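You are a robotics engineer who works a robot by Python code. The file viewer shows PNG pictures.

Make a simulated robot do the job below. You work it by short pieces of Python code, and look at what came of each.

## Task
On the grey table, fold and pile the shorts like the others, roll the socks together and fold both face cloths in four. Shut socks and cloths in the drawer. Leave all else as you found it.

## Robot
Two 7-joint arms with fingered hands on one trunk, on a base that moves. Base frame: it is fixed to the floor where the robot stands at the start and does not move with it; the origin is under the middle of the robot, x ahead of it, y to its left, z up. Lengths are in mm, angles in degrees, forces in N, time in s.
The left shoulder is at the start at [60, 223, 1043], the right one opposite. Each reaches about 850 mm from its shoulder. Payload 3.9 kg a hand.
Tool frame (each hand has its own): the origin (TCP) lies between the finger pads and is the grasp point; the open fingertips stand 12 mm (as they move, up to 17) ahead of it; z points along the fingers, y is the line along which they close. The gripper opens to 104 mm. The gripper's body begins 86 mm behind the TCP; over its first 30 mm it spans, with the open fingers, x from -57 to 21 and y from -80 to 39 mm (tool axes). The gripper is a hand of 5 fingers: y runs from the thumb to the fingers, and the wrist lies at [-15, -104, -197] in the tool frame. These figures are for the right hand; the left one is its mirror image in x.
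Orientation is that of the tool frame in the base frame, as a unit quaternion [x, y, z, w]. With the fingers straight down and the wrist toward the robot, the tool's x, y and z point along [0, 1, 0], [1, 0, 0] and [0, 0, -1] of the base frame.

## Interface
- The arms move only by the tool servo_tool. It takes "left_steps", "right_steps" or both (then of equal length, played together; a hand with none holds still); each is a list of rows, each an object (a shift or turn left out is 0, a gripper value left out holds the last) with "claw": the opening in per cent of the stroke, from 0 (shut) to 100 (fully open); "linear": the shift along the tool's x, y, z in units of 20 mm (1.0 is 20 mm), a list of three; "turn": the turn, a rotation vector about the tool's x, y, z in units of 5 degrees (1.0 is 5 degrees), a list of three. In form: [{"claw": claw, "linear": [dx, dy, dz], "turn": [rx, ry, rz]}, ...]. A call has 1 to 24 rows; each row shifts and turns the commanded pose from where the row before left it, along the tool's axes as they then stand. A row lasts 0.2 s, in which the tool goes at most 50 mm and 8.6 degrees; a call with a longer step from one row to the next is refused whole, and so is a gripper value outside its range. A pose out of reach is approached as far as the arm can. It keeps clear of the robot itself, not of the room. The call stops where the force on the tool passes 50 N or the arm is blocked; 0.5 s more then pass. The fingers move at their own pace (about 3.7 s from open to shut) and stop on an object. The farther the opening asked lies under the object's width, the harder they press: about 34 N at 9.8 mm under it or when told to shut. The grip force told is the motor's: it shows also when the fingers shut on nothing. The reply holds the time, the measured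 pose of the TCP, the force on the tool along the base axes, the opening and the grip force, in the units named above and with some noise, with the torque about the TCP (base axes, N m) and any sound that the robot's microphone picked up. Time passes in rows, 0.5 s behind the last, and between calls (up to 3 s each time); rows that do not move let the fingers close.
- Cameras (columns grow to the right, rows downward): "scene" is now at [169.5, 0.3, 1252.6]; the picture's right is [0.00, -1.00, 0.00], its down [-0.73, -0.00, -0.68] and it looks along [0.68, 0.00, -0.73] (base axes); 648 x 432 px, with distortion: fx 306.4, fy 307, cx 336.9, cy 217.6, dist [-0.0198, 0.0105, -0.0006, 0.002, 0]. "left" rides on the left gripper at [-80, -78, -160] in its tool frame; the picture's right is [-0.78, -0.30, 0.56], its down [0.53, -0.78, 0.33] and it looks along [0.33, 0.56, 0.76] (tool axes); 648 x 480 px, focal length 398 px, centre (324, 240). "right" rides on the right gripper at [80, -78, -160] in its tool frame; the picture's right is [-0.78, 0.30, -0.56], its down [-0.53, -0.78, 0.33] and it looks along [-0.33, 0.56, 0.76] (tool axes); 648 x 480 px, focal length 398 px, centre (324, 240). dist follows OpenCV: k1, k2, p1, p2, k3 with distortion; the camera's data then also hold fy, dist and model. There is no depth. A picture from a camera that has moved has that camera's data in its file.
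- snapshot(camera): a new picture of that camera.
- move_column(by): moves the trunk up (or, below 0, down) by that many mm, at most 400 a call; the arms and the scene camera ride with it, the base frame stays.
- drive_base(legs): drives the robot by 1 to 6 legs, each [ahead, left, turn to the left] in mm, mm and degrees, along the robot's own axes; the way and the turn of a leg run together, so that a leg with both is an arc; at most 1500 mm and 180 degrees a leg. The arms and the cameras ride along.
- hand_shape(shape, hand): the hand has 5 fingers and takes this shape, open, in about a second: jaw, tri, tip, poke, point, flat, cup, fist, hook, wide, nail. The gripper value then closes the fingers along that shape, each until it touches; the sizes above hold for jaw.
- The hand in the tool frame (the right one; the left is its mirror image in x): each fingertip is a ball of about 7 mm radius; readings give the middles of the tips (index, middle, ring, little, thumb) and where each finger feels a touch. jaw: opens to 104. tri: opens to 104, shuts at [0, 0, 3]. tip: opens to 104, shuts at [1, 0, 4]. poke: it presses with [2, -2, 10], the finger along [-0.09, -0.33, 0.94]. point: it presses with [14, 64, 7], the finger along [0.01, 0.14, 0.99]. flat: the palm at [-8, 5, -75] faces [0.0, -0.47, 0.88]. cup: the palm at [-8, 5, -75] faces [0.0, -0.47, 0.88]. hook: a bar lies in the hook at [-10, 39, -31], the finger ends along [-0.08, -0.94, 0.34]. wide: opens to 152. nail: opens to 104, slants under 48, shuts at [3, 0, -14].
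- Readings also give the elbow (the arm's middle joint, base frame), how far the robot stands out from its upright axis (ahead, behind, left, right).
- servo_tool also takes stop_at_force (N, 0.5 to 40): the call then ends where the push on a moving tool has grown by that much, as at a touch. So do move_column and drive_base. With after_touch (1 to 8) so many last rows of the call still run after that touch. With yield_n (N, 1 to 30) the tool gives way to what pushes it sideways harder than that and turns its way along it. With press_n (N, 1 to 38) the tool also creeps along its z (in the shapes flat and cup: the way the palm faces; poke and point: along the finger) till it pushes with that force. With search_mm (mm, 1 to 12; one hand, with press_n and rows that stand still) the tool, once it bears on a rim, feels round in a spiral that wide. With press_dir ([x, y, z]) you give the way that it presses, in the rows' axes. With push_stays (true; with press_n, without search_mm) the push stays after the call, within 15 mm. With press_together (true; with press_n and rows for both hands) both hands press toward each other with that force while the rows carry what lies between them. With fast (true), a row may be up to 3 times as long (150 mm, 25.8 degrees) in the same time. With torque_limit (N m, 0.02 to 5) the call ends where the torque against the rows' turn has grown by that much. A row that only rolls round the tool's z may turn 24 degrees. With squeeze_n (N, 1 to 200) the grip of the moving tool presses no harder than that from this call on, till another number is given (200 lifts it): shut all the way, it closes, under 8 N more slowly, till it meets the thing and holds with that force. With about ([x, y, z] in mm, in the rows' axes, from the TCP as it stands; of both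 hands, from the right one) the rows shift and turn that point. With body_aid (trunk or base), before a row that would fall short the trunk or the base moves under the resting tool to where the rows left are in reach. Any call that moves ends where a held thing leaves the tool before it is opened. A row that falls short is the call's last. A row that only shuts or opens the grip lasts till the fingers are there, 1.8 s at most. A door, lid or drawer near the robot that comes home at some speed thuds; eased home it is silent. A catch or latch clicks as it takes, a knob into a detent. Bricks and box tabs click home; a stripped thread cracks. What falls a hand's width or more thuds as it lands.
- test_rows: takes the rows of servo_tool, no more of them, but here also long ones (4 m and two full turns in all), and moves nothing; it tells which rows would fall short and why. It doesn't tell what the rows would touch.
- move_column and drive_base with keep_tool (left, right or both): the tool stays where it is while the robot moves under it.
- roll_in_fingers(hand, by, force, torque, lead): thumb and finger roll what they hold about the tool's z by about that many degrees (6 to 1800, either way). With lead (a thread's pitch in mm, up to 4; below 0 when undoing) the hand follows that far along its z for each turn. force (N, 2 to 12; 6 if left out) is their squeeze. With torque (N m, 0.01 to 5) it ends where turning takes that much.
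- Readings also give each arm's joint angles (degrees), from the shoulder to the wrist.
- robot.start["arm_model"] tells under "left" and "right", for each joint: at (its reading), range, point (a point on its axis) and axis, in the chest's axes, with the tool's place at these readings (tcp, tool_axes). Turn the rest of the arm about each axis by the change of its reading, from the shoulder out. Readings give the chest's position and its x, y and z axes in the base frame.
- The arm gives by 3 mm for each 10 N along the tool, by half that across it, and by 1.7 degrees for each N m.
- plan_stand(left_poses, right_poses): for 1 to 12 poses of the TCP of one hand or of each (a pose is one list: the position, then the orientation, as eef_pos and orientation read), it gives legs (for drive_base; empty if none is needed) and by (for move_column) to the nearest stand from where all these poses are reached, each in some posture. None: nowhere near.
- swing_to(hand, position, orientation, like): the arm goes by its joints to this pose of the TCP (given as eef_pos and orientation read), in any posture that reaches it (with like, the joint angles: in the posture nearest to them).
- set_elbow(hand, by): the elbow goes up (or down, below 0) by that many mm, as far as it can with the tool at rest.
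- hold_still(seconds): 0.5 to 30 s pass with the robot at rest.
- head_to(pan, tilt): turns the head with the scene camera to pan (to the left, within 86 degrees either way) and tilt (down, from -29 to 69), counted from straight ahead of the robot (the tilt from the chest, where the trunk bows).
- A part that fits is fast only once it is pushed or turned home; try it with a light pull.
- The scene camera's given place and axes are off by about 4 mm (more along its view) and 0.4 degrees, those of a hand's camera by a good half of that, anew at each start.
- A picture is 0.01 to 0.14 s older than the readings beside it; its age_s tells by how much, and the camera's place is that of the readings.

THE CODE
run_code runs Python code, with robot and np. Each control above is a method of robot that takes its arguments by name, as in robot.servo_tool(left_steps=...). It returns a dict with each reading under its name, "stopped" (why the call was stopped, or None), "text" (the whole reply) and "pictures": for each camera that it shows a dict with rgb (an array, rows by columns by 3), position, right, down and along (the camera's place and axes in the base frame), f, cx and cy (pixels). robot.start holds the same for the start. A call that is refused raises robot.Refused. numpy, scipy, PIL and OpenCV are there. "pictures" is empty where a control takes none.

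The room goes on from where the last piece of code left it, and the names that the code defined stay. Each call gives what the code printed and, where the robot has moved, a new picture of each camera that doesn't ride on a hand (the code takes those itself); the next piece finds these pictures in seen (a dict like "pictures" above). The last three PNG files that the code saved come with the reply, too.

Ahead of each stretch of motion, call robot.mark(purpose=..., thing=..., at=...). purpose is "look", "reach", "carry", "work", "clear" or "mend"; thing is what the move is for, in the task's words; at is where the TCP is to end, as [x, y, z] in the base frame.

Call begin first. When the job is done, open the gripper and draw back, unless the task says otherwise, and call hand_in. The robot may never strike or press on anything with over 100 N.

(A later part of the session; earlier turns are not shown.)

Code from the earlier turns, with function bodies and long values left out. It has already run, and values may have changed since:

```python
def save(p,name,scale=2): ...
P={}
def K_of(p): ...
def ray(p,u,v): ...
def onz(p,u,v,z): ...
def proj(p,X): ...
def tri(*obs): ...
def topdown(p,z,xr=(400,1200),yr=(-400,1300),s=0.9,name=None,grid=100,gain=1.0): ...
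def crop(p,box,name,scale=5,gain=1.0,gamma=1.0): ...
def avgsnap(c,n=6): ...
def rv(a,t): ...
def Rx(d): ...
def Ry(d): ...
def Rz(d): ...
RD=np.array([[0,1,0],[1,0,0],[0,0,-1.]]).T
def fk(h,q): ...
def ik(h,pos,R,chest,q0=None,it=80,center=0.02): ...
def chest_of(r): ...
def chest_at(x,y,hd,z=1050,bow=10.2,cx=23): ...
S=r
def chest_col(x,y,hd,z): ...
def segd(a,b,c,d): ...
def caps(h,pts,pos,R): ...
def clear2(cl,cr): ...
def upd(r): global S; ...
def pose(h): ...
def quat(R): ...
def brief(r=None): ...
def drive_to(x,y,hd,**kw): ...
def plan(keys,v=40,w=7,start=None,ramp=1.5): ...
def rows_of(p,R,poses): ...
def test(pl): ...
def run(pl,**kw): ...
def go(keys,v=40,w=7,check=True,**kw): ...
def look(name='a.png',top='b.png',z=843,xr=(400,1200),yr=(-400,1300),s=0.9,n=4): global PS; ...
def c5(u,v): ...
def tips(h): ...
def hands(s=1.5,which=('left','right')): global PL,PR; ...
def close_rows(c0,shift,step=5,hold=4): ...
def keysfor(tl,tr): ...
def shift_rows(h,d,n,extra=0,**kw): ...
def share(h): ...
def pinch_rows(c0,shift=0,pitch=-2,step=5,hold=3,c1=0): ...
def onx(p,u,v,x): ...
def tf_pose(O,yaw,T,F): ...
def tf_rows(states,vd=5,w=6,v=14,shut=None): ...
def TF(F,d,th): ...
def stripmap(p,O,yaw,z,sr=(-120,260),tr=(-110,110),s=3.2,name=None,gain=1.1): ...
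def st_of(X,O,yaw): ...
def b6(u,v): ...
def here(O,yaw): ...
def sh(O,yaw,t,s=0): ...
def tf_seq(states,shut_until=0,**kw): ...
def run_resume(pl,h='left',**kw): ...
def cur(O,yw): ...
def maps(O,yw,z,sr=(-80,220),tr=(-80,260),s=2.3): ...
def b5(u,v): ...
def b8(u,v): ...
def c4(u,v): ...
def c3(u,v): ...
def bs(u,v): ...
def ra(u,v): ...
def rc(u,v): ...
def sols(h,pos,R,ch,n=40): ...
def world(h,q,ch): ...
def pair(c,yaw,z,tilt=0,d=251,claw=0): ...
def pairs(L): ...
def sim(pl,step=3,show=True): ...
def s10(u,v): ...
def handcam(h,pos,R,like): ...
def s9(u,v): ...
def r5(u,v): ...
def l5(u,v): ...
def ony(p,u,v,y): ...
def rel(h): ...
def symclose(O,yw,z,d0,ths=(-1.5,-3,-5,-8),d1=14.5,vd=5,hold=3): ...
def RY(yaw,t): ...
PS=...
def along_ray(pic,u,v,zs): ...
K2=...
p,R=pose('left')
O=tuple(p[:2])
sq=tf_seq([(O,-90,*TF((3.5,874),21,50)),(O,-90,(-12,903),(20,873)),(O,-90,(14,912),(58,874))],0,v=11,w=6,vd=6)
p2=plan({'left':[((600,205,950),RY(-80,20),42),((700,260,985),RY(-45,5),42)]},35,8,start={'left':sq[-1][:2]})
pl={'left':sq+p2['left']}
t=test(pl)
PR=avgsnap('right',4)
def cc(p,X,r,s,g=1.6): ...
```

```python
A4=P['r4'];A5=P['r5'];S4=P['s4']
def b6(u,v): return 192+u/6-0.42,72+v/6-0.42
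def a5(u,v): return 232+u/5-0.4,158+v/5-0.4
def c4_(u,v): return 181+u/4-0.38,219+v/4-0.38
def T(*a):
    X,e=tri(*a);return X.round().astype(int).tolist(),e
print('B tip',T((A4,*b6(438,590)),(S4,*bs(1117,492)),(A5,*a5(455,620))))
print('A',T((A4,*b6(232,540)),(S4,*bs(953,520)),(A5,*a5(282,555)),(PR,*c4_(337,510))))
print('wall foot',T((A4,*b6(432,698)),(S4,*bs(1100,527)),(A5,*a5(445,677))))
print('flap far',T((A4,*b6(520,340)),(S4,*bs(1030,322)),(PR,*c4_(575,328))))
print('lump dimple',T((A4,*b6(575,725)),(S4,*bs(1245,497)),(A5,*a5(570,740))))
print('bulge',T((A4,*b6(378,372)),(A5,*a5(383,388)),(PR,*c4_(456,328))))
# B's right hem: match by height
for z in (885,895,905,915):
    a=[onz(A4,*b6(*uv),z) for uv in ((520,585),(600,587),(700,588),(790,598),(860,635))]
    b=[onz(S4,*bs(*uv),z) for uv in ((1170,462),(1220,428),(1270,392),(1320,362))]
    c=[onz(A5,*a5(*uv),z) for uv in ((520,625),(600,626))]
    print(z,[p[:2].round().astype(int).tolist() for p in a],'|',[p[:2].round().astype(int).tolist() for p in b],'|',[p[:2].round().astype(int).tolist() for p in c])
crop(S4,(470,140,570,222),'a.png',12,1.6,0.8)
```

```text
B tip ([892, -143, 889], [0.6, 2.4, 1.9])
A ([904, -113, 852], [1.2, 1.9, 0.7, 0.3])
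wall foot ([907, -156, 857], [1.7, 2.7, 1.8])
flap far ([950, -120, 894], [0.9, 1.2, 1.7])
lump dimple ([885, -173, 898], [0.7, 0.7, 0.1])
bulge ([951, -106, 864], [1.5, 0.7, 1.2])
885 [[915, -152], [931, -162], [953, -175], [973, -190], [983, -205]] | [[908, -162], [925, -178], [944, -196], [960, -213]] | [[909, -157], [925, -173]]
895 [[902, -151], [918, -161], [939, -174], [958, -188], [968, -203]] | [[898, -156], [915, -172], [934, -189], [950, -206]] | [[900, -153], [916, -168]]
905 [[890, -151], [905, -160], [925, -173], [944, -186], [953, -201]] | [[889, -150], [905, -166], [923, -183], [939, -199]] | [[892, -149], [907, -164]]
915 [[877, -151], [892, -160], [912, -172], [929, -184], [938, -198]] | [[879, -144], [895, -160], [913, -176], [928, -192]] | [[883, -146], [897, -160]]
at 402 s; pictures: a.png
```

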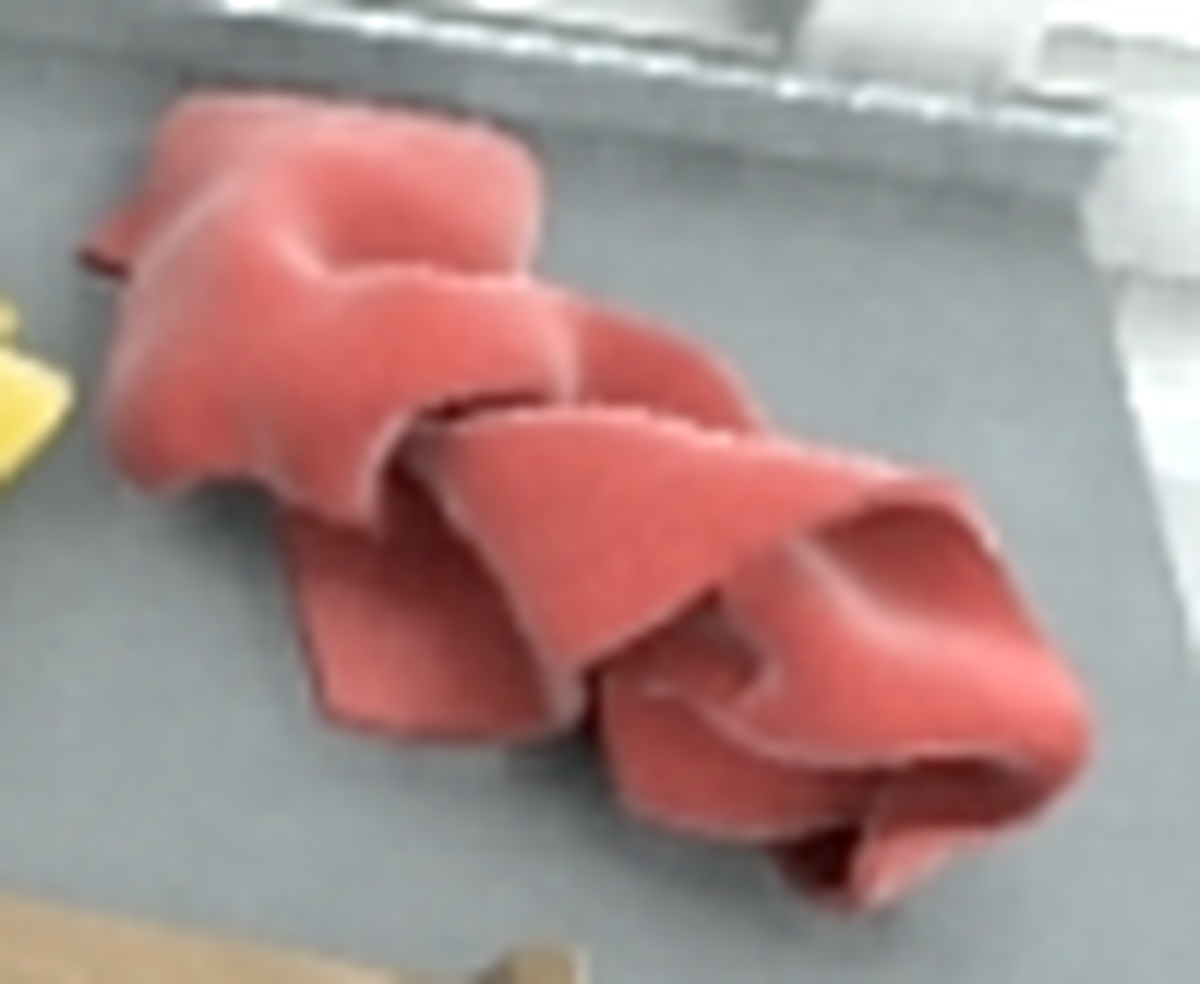

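```python
RB=Ry(-10)@Rz(60)@RD
print(RB.round(2))
K={'right':[((880,-125,985),Ry(-9)@Rz(42)@RD,44),((905,-149,940),RB,44)],
   'left':[((715,350,990),RY(-40,0),42),((730,450,990),RY(-35,-5),42)]}
pl=plan(K,30,7);t=test(pl);print(t);sim(pl,3)
if not isinstance(t,dict):
    robot.mark(purpose='reach',thing='red face cloth',at=[910,-149,900])
    r=run(pl);brief();print(tips('right').round())
    PR=avgsnap('right',3);PS=avgsnap('scene',4)
    crop(PR,(120,180,420,480),'c.png',3.6,1.5,0.8);crop(PS,(470,120,590,222),'a.png',9,1.6,0.8)
```

```text
[[-0.85  0.49  0.17]
 [ 0.5   0.87  0.  ]
 [-0.15  0.09 -0.98]]
every row is in reach
0 l e0 q[58, 45, -64, 118, 59, -72, 22] elb[509, 604, 1133] wr[649, 341, 1191] | r e0 q[83, 58, -93, 96, 66, -39, 27] elb[491, -327, 1230] wr[736, -156, 1181] gap 263
3 l e0 q[53, 59, -59, 119, 65, -61, 15] elb[448, 659, 1157] wr[645, 430, 1187] | r e0 q[79, 55, -89, 79, 97, -38, -26] elb[505, -315, 1218] wr[783, -207, 1169] gap 330
6 l e0 q[48, 72, -56, 114, 74, -47, 3] elb[390, 693, 1189] wr[640, 522, 1178] | r e0 q[71, 46, -78, 58, 113, -50, -64] elb[531, -282, 1181] wr[828, -244, 1133] gap 330
7 l e0 q[48, 74, -56, 113, 76, -46, 2] elb[384, 695, 1192] wr[639, 532, 1177] | r e0 q[70, 45, -76, 55, 113, -52, -68] elb[535, -276, 1176] wr[832, -247, 1127] gap 330
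t 404.4 stopped: None base [290.7, 166.7, 0.3] chest [261.1, 163.1, 1256.6]
  left [729.1, 448.5, 990.1] F [-0.3, -0.5, 0.3] open 40.0 grip 0.0 q [47, 74, -55, 114, 75, -46, 3] elb [384.0, 696.0, 1191.0]
  right [905.5, -147.4, 940.6] F [0.3, 0.0, -0.3] open 45.7 grip 0.0 q [72, 45, -80, 56, 116, -50, -69] elb [534.0, -278.0, 1184.0]
   left joints allow a turn about the tool's z of : [180.0, -150.0]
   right joints allow a turn about the tool's z of : [20.0, -30.0]
[[ 916. -118.  938.]
 [ 930. -126.  941.]
 [ 943. -135.  948.]
 [ 956. -140.  963.]
 [ 891. -174.  936.]]
at 404 s; pictures: scene, c.png, a.png
```

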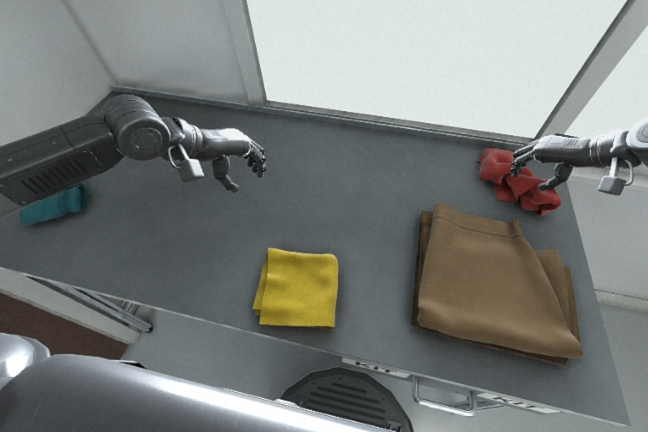

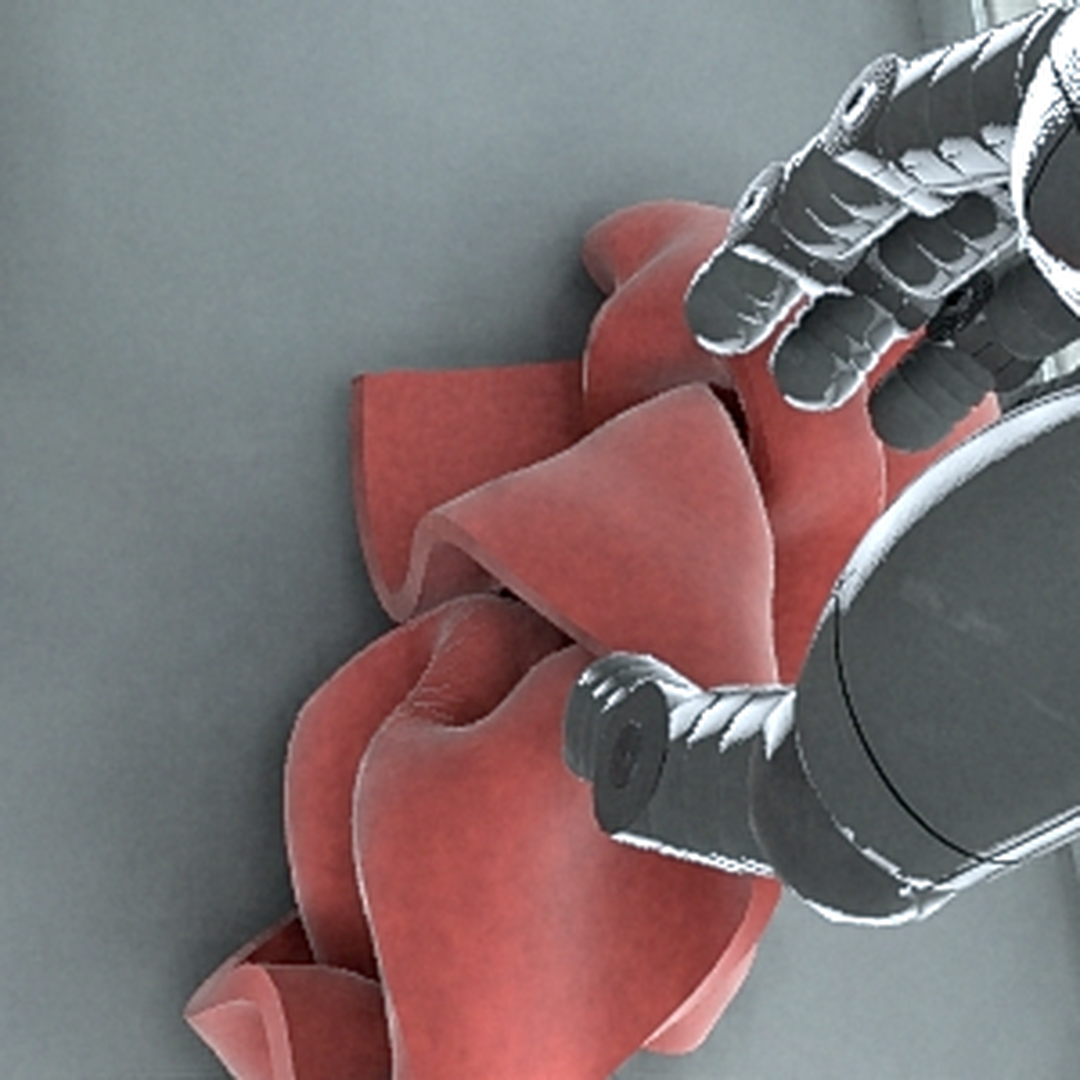

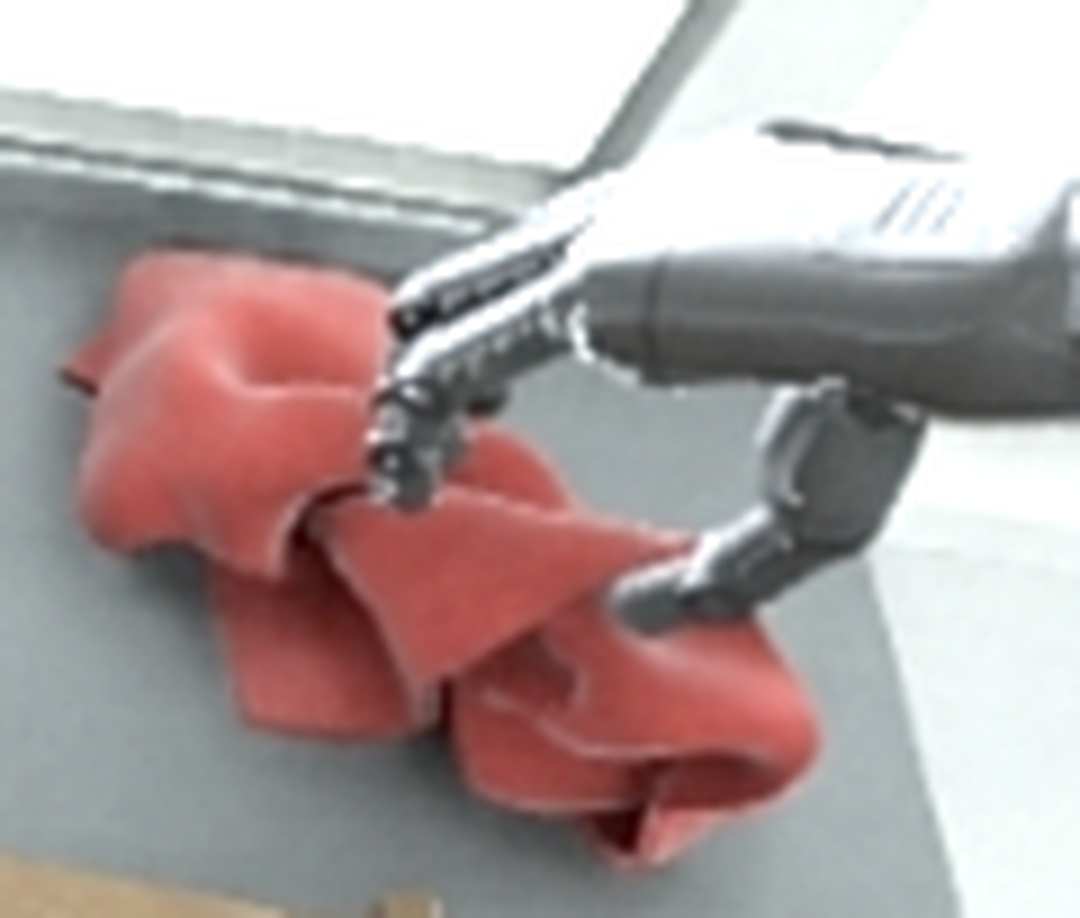

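```python
P['r6']=PR=avgsnap('right',5)
crop(PR,(140,380,360,480),'c.png',6.5,1.6,0.75)
crop(A4,(255,200,335,255),'b.png',14,1.7,0.75)
crop(A5,(310,305,370,365),'a.png',14,1.7,0.75)
```

```text
at 404 s; pictures: c.png, b.png, a.png
```

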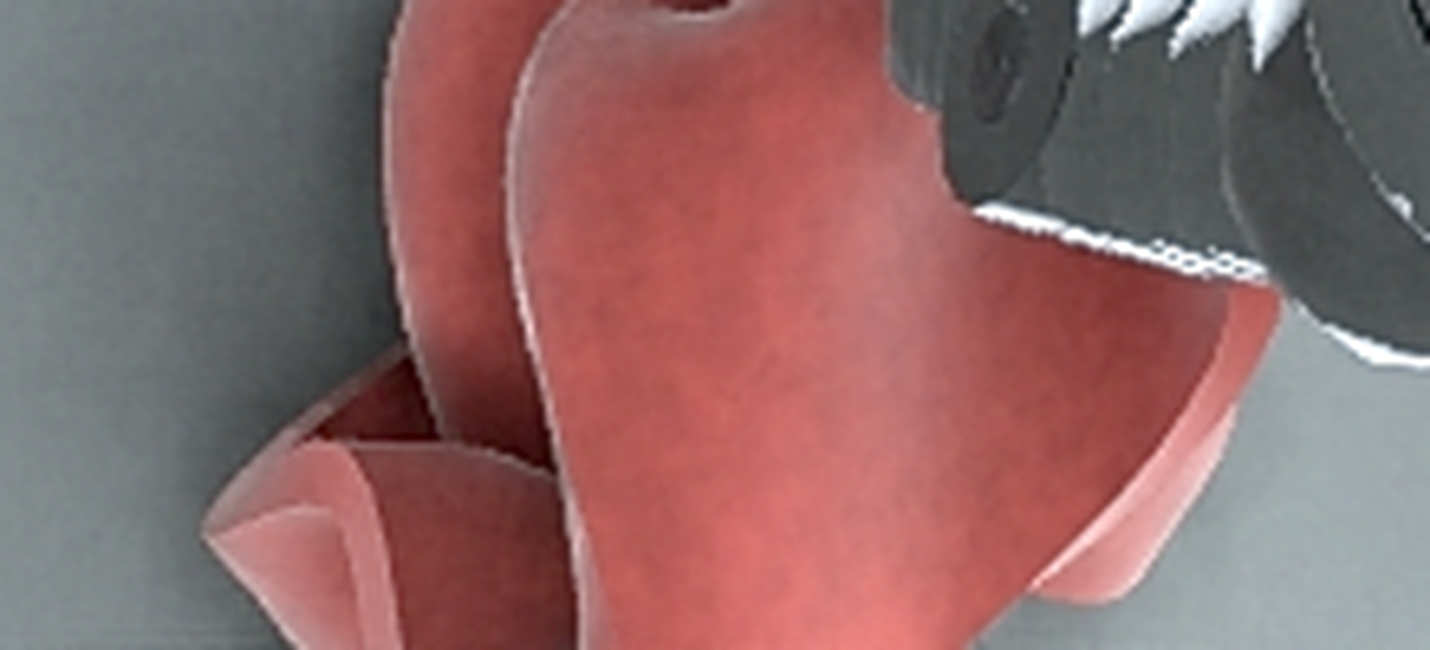

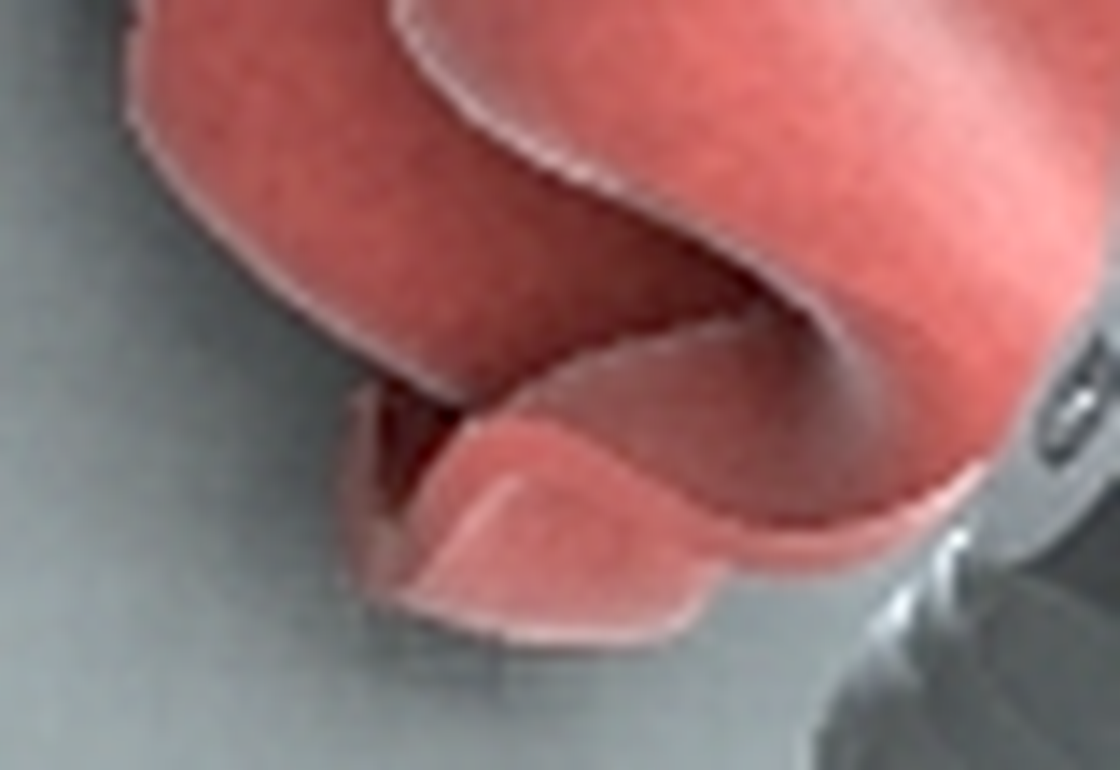

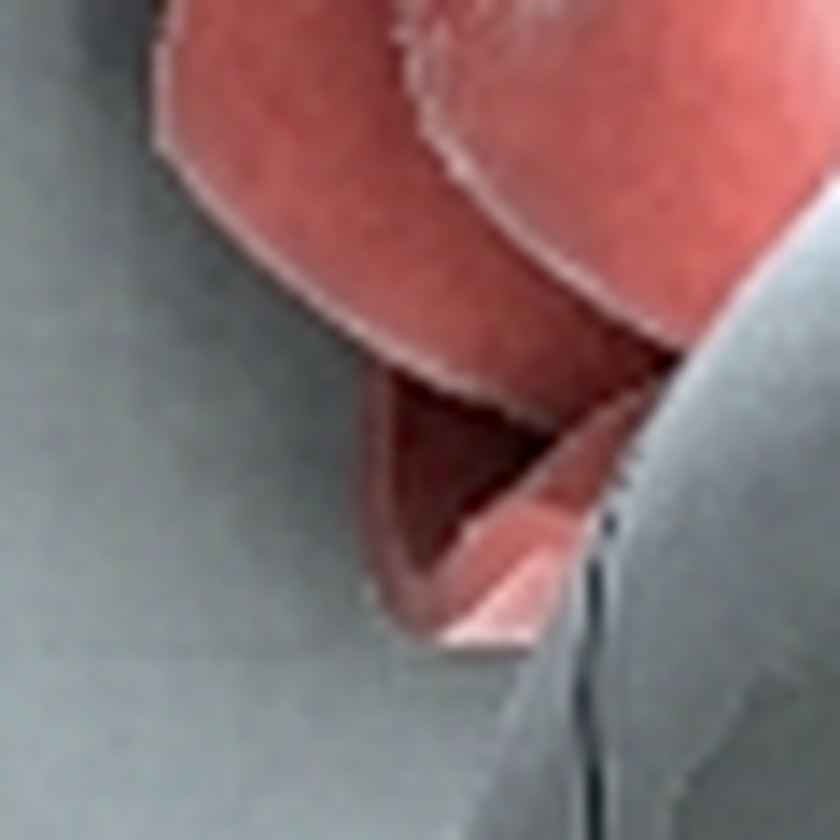

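```python
def r6(u,v): return 120+u/3.6-0.36,180+v/3.6-0.36
print('A',onz(PR,*r6(358,378),855).round(),'hem',onz(PR,*r6(580,362),855).round(),onz(PR,*r6(362,540),856).round())
print('tip',T((PR,*r6(435,515)),(A4,*b6(438,590)),(A5,*a5(455,620))),'far',T((PR,*r6(705,387)),(A4,*b6(520,340))))
def RR(th,ph=-9,yw=60): return Rz(yw)@RD@Rx(th)@Ry(ph)
K={'right':[((906,-116,905),RR(0),22),((909,-115,880),RR(1),22),((915,-121,868),RR(1),22)]}
pl=plan(K,[18,12,8],6);t=test(pl);print(t,len(pl['right']))
R=RR(1)
for nm,a in (('thumb',(0,-19,3)),('index',(6,18,4)),('middle',(-11,18,4)),('ring',(-28,19,0)),('little',(-42,21,-12))): print(nm,(np.array([915,-121,868])+R@a).round())
```

```text
A [ 905. -111.  855.] hem [ 957. -105.  855.] [ 904. -140.  856.]
tip ([897, -143, 887], [1.5, 0.9, 0.8]) far ([954, -120, 892], [1.0, 1.0])
every row is in reach 9
thumb [ 906. -138.  865.]
index [ 919. -103.  863.]
middle [ 934. -111.  865.]
ring [ 948. -118.  872.]
little [ 960. -122.  886.]
at 404 s; pictures: scene
```

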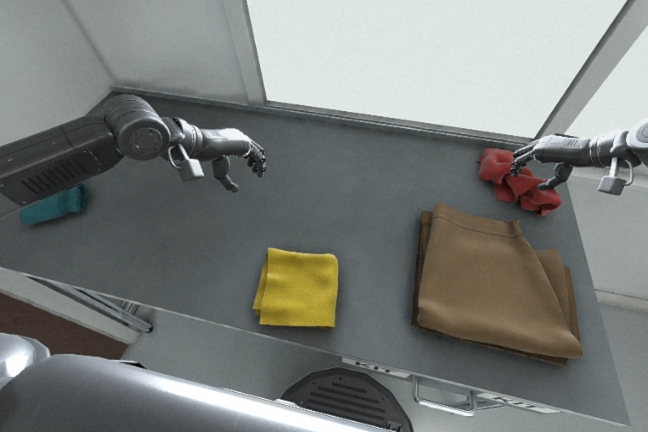

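```python
K={'right':[((904,-113,905),RR(0),22),((908,-112,879),RR(1),22),((918,-120,869),RR(1),22)]}
robot.mark(purpose='reach',thing='red face cloth',at=[918,-120,868])
r=go(K,[18,12,8],6)
r=upd(robot.servo_tool(right_steps=[{'claw':22}]*3,press_n=6));brief();print(share('right'),tips('right').round())
PR=avgsnap('right',3);crop(PR,(120,180,420,480),'c.png',3.6,1.5,0.8)
```

```text
t 407.4 stopped: None base [290.7, 166.7, 0.3] chest [260.2, 164.0, 1256.6]
  left [728.9, 449.4, 990.1] F [-0.1, -0.3, 0.2] open 40.0 grip 0.0 q [47, 74, -55, 114, 75, -46, 3] elb [384.0, 696.0, 1191.0]
  right [918.4, -120.8, 868.9] F [-0.7, 0.4, 4.6] open 24.5 grip 0.1 q [69, 35, -84, 44, 113, -47, -70] elb [564.0, -229.0, 1159.0]
   left_mean force : [-0.29, -0.38, 0.3]
   right_mean force : [-0.56, 0.4, 3.13]
   right_touch : [[10.4, 19.6, 12.0], None, None, None, None]
   right joints allow a turn about the tool's z of : [20.0, -10.0]
[ 5. -1.  0.] [[ 923. -102.  864.]
 [ 937. -111.  867.]
 [ 951. -117.  873.]
 [ 964. -122.  888.]
 [ 909. -138.  867.]]
at 407 s; pictures: scene, c.png
```

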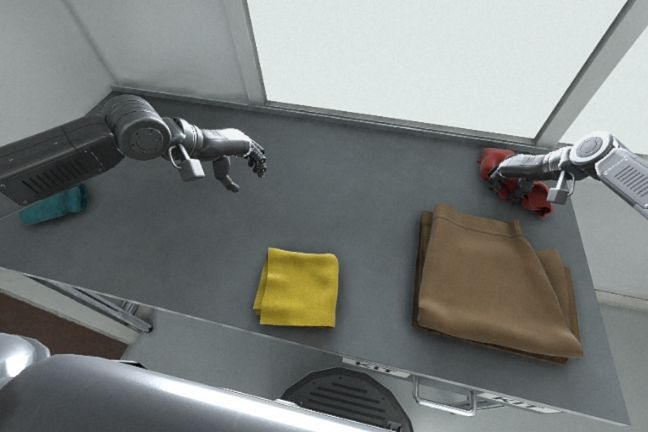

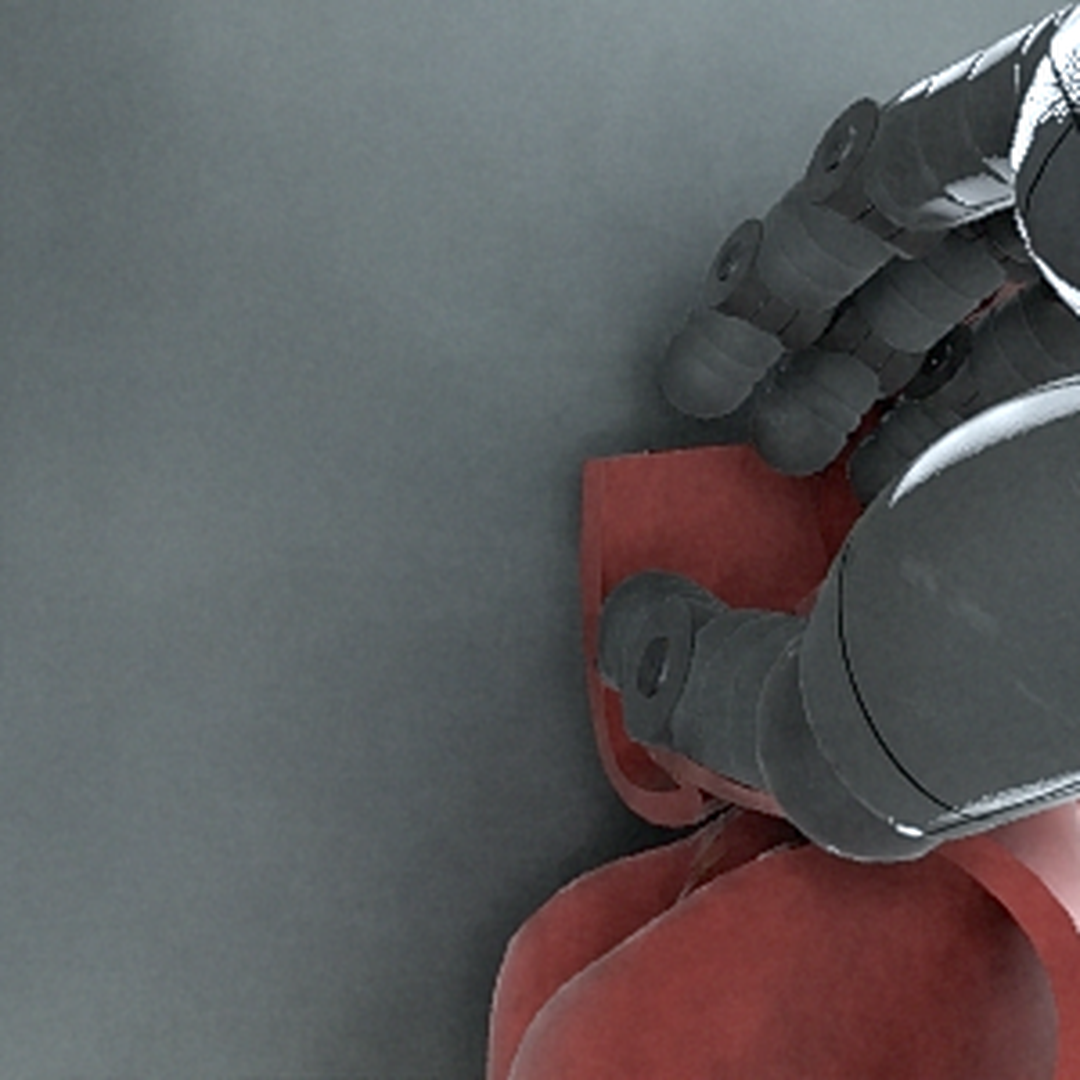

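```python
r=upd(robot.servo_tool(right_steps=pinch_rows(22,0,-5,step=3.2,hold=3),press_n=7,squeeze_n=22));brief();print(share('right'),S['right_fingertips'])
PR=avgsnap('right',3);crop(PR,(200,220,400,420),'c.png',5,1.7,0.8)
```

```text
t 410.0 stopped: None base [290.7, 166.7, 0.3] chest [260.2, 164.1, 1256.6]
  left [728.8, 449.4, 990.1] F [-0.2, -0.6, 0.3] open 40.0 grip 0.0 q [47, 74, -55, 114, 75, -46, 3] elb [384.0, 696.0, 1191.0]
  right [919.9, -120.0, 867.4] F [1.0, 0.3, 8.4] open 4.3 grip 22.4 q [66, 35, -79, 42, 118, -47, -77] elb [558.0, -231.0, 1147.0]
   left_mean force : [-0.22, -0.44, 0.32]
   right_mean force : [1.35, 0.19, 7.83]
   right joints allow a turn about the tool's z of : [20.0, -10.0]
[ 6.  7. -0.] [[5.8, 7.5, 2.9], [-10.9, 3.7, 1.7], [-27.0, 5.5, 0.4], [-42.2, 6.9, -12.5], [-0.3, 3.3, -2.4]]
at 410 s; pictures: scene, c.png
```

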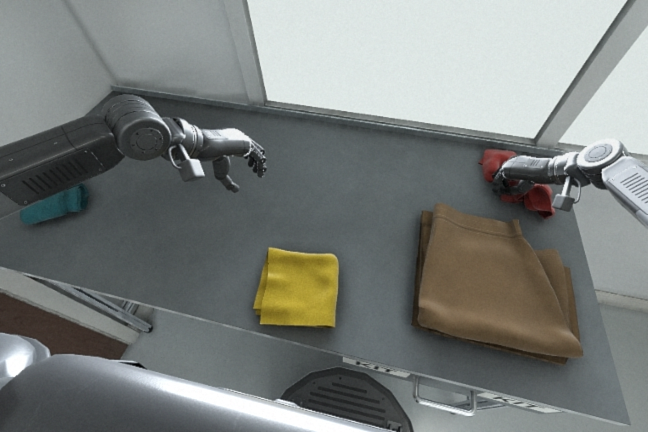

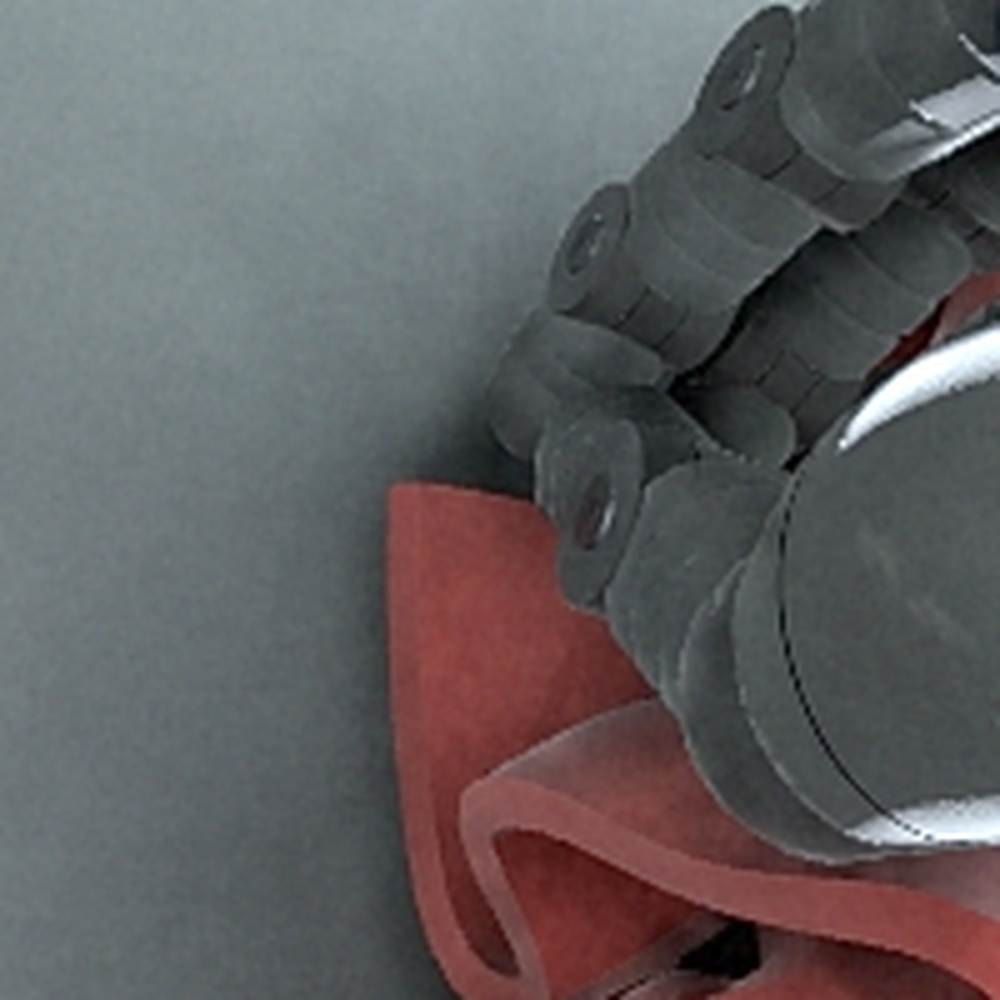

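```python
K={'right':[((918,-122,890),RR(0),30),((917,-131,912),RR(5),46),((917,-140,903),RR(8),46),((917,-140,876),RR(8),46)]}
robot.mark(purpose='mend',thing='red face cloth: grip again',at=[917,-140,874])
r=go(K,[10,8,8,10],6)
r=upd(robot.servo_tool(right_steps=[{'claw':46}]*2,press_n=5));brief();print(share('right'),tips('right').round())
PR=avgsnap('right',3);crop(PR,(120,180,420,480),'c.png',3.4,1.6,0.8)
```

```text
t 414.2 stopped: None base [290.7, 166.7, 0.3] chest [260.4, 164.0, 1256.6]
  left [729.0, 449.4, 990.1] F [-0.2, -0.4, 0.2] open 40.0 grip 0.0 q [47, 74, -55, 114, 75, -46, 3] elb [384.0, 696.0, 1191.0]
  right [917.2, -139.4, 875.5] F [1.1, 0.1, 6.2] open 47.5 grip 0.0 q [72, 33, -86, 42, 107, -51, -65] elb [572.0, -222.0, 1169.0]
   left_mean force : [-0.32, -0.51, 0.24]
   right_mean force : [0.58, 0.44, 6.6]
   right joints allow a turn about the tool's z of : [20.0, -10.0]
[-4. 24.  0.] [[ 928. -111.  866.]
 [ 941. -120.  869.]
 [ 957. -125.  876.]
 [ 969. -129.  889.]
 [ 901. -168.  877.]]
at 414 s; pictures: scene, c.png
```

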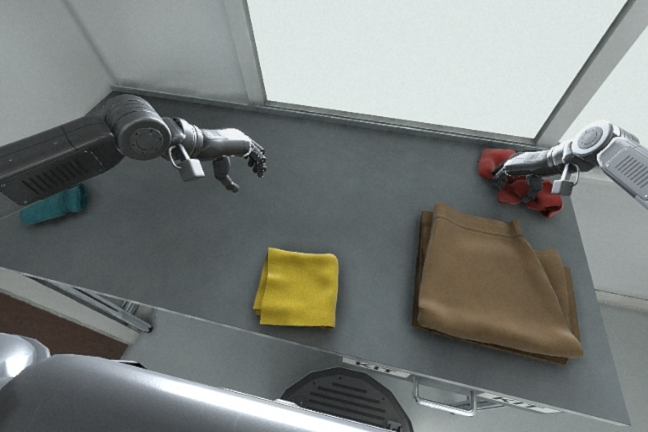

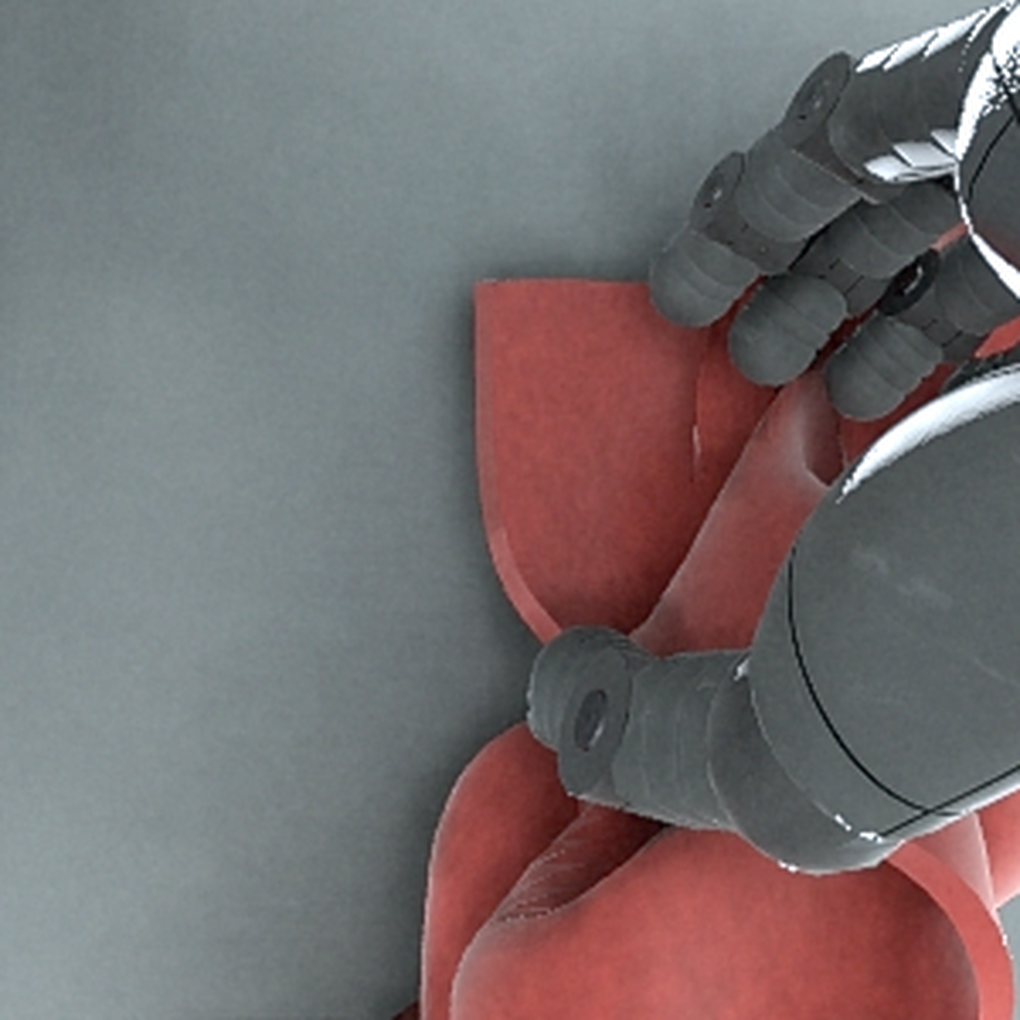

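```python
stripmap(PR,(900,-140),0,857,(-40,90),(-70,50),7,name='a.png',gain=1.6)
def tfR(T,F,yaw,ph):
    T=np.array(T,float);F=np.array(F,float);d=np.linalg.norm(F-T);th=np.degrees(np.arcsin((T[2]-F[2])/d))
    yaw=np.degrees(np.arctan2(F[1]-T[1],F[0]-T[0]));R=Rz(yaw)@RD@Rx(th)@Ry(ph)
    return (T+F)/2-R[:,2]*3.5,R,round(float(np.clip((d-14.5)/1.04,0,100)),1)
for ph in (-9,-14):
    k=tfR((911,-160,865),(922,-116,866),0,ph);print(k[0].round(),k[2],robot.test_rows(right_steps=rows_of(*pose('right'),[k]))['text'][:200])
```

```text
[ 916. -138.  869.] 29.7 every row is in reach
right fingertips at the last pose, as now bent (base frame): [[918.0, -109.0, 862.0], [933.0, -114.0, 864.0], [949.0, -116.0, 870.0], [961.0, -118.0, 884.0], [907.0, -171.0, 862.
[ 916. -138.  869.] 29.7 every row is in reach
right fingertips at the last pose, as now bent (base frame): [[918.0, -109.0, 861.0], [933.0, -114.0, 865.0], [948.0, -116.0, 873.0], [959.0, -118.0, 888.0], [907.0, -171.0, 862.
at 414 s; pictures: scene, a.png
```

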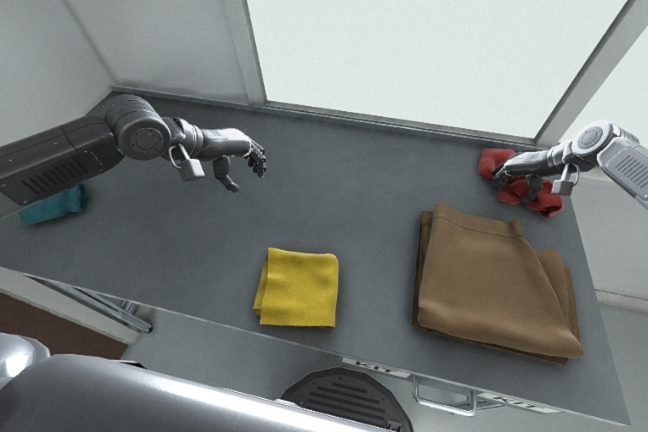

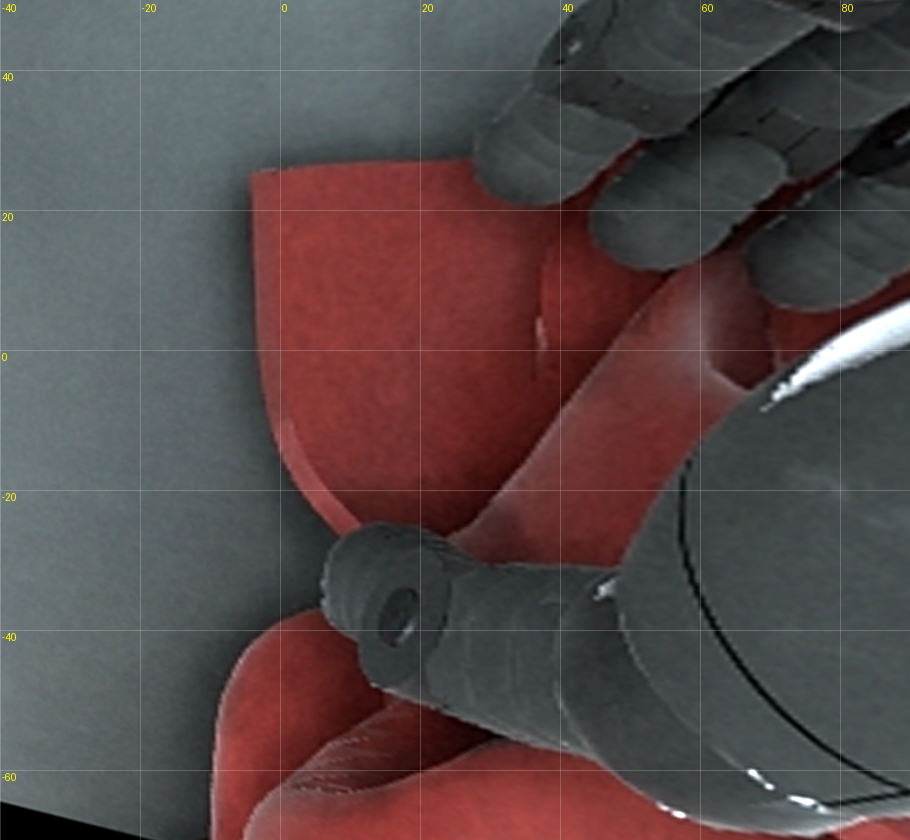

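```python
k1=tfR((903,-165,878),(928,-118,875),0,-7);k2=tfR((907,-160,866),(922,-121,867.5),0,-5)
robot.mark(purpose='reach',thing='red face cloth',at=k2[0].round().tolist())
r=go({'right':[k1,k2]},8,5)
r=upd(robot.servo_tool(right_steps=[{'claw':k2[2]}]*3,press_n=8));brief();print(share('right'),tips('right').round())
PR=avgsnap('right',2);crop(PR,(160,200,420,450),'a.png',3.4,1.6,0.8)
r=upd(robot.servo_tool(right_steps=pinch_rows(k2[2],0,-9,step=3,hold=3),press_n=8,squeeze_n=22));brief();print(share('right'),S['right_fingertips'])
PR=avgsnap('right',3);crop(PR,(200,220,400,420),'c.png',5,1.7,0.8)
```

```text
t 416.9 stopped: None base [290.7, 166.7, 0.3] chest [260.4, 164.3, 1256.6]
  left [729.0, 449.6, 990.1] F [-0.1, -0.5, 0.2] open 40.0 grip 0.0 q [47, 74, -55, 114, 75, -46, 3] elb [384.0, 696.0, 1191.0]
  right [914.4, -139.9, 870.2] F [1.3, 0.7, 9.1] open 13.0 grip 0.8 q [70, 22, -74, 9, 120, -68, -98] elb [596.0, -161.0, 1156.0]
   left_mean force : [-0.23, -0.44, 0.13]
   right_mean force : [1.66, 0.43, 7.07]
   right joints allow a turn about the tool's z of : [0.0, 0.0]
[-11.  13.   4.] [[ 914. -125.  867.]
 [ 928. -133.  869.]
 [ 944. -142.  872.]
 [ 955. -146.  886.]
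 [ 910. -152.  868.]]
t 418.3 stopped: None base [290.7, 166.7, 0.3] chest [260.8, 164.4, 1255.9]
  left [729.3, 449.9, 989.9] F [-0.3, -0.3, 0.2] open 40.0 grip 0.2 q [47, 74, -55, 114, 75, -47, 3] elb [384.0, 696.0, 1191.0]
  right [913.1, -139.3, 869.5] F [1.6, 0.6, 6.4] open 14.4 grip 4.8 q [70, 21, -72, 7, 121, -70, -100] elb [597.0, -158.0, 1155.0]
   right hand out of reach, approached as far as the arm can : row 4 (row 4: the arm is stretched; short by 0.0 mm and 1.0 degrees)
   right joints allow a turn about the tool's z of : [0.0, 0.0]
[-13.  14.   7.] [[6.1, 8.1, 2.3], [-11.1, 11.1, 0.6], [-28.4, 11.1, 0.2], [-42.5, 13.1, -11.6], [0.6, -2.1, -1.1]]
at 419 s; pictures: scene, a.png, c.png
```

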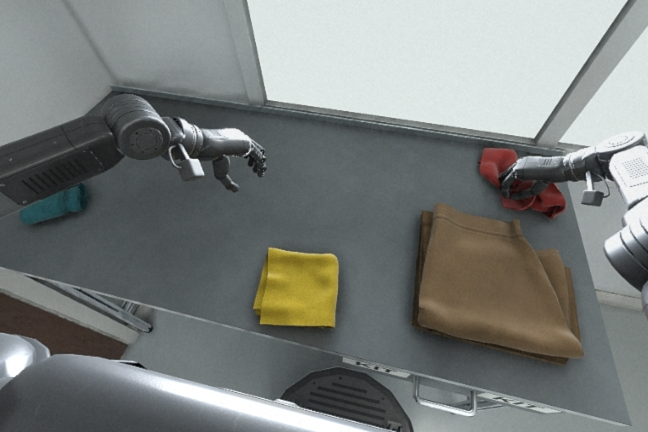

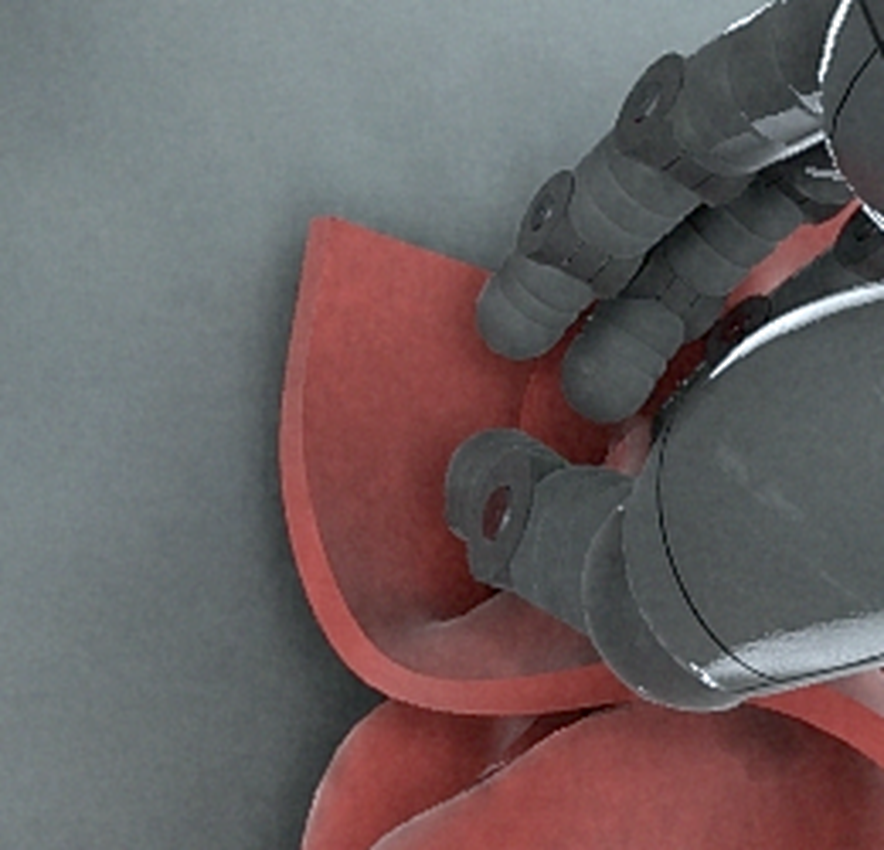

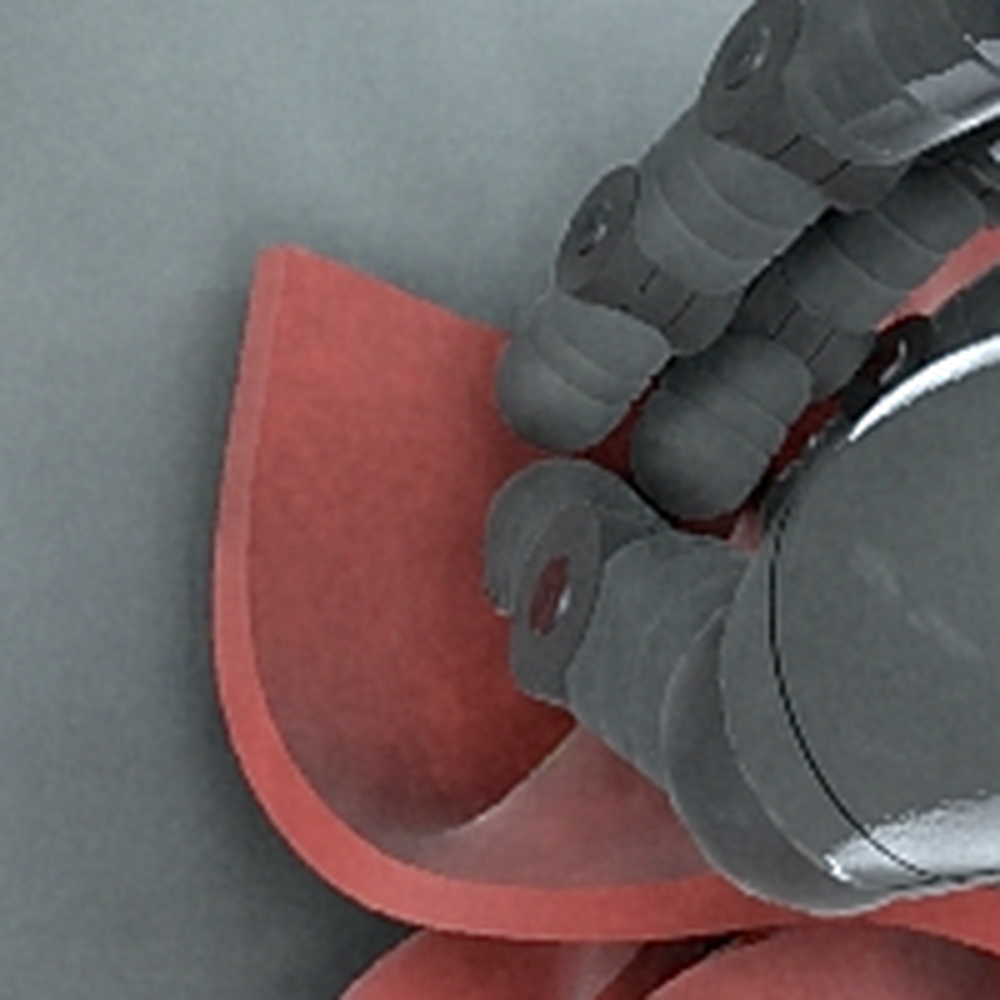

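```python
p,R=pose('right');z=p[2]
yaw0=np.degrees(np.arctan2(R[1,1],R[0,1]));print(yaw0)
def Rt(yw): return Rz(yw-yaw0)@R
K={'right':[((912,-40,z),Rt(58),6),((905,130,z),Rt(48),6),((850,285,z),Rt(42),6)]}
pl=plan(K,24,5);t=test(pl);print(t,len(pl['right']));sim(pl,4)
```

```text
69.26257108780293
every row is in reach 20
0 r e2 q[70, 19, -59, 5, 108, -70, -100] elb[600, -148, 1157] wr[871, -241, 1060] gap 330
4 r e41 q[70, 10, -43, 4, 87, -61, -85] elb[610, -98, 1156] wr[891, -146, 1053] gap 330
8 r e58 q[70, 0, -65, 4, 102, -52, -70] elb[611, -40, 1153] wr[896, -39, 1051] gap 330
12 r e60 q[70, -10, -76, 4, 101, -43, -52] elb[602, 18, 1153] wr[883, 73, 1053] gap 235
16 r e64 q[70, -20, -83, 4, 91, -38, -31] elb[582, 74, 1153] wr[848, 180, 1054] gap 123
19 r e0 q[79, -2, -114, 59, 59, -31, 43] elb[620, -27, 1188] wr[762, 207, 1060] gap 79
at 419 s; pictures: scene
```

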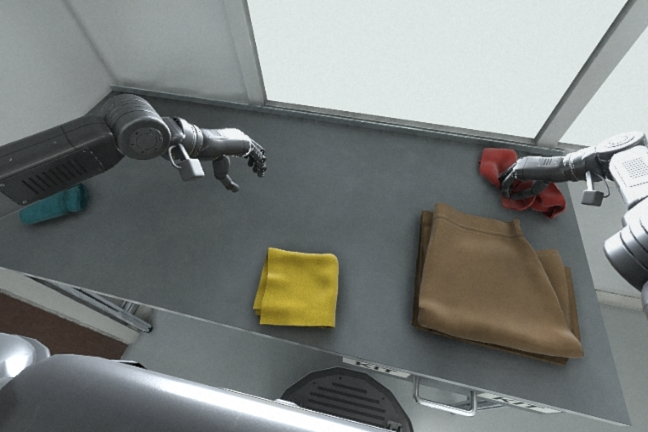

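```python
K={'right':[((908,-70,z),Rt(52),6),((903,130,z),Rt(42),6),((850,285,z),Rt(40),6)]}
pl=plan(K,24,5);t=test(pl);print(t,len(pl['right']))
robot.mark(purpose='carry',thing='red face cloth',at=[850,285,869])
if not isinstance(t,dict):
    r=upd(robot.servo_tool(right_steps=rows_of(p,R,pl['right']),press_n=4));brief()
    look('a.png','b.png',858,(700,1150),(-100,450),2.2);hands(1.2)
```

```text
every row is in reach 20
t 419.5 stopped: None base [290.7, 166.7, 0.3] chest [260.5, 164.7, 1255.9]
  left [729.1, 449.9, 989.9] F [-0.2, -0.4, 0.0] open 40.0 grip 0.0 q [47, 74, -55, 114, 75, -47, 3] elb [384.0, 696.0, 1191.0]
  right [913.7, -137.2, 869.2] F [0.9, 1.6, 7.0] open 8.6 grip 16.4 q [70, 20, -72, 6, 121, -70, -100] elb [598.0, -154.0, 1155.0]
   right hand out of reach, approached as far as the arm can : row 1 (row 1: joint 4 at its end (1 is at the shoulder); short by 4.0 mm and 1.0 degrees)
   right joints allow a turn about the tool's z of : [0.0, 0.0]
at 419 s; pictures: scene, a.png, b.png, c.png
```

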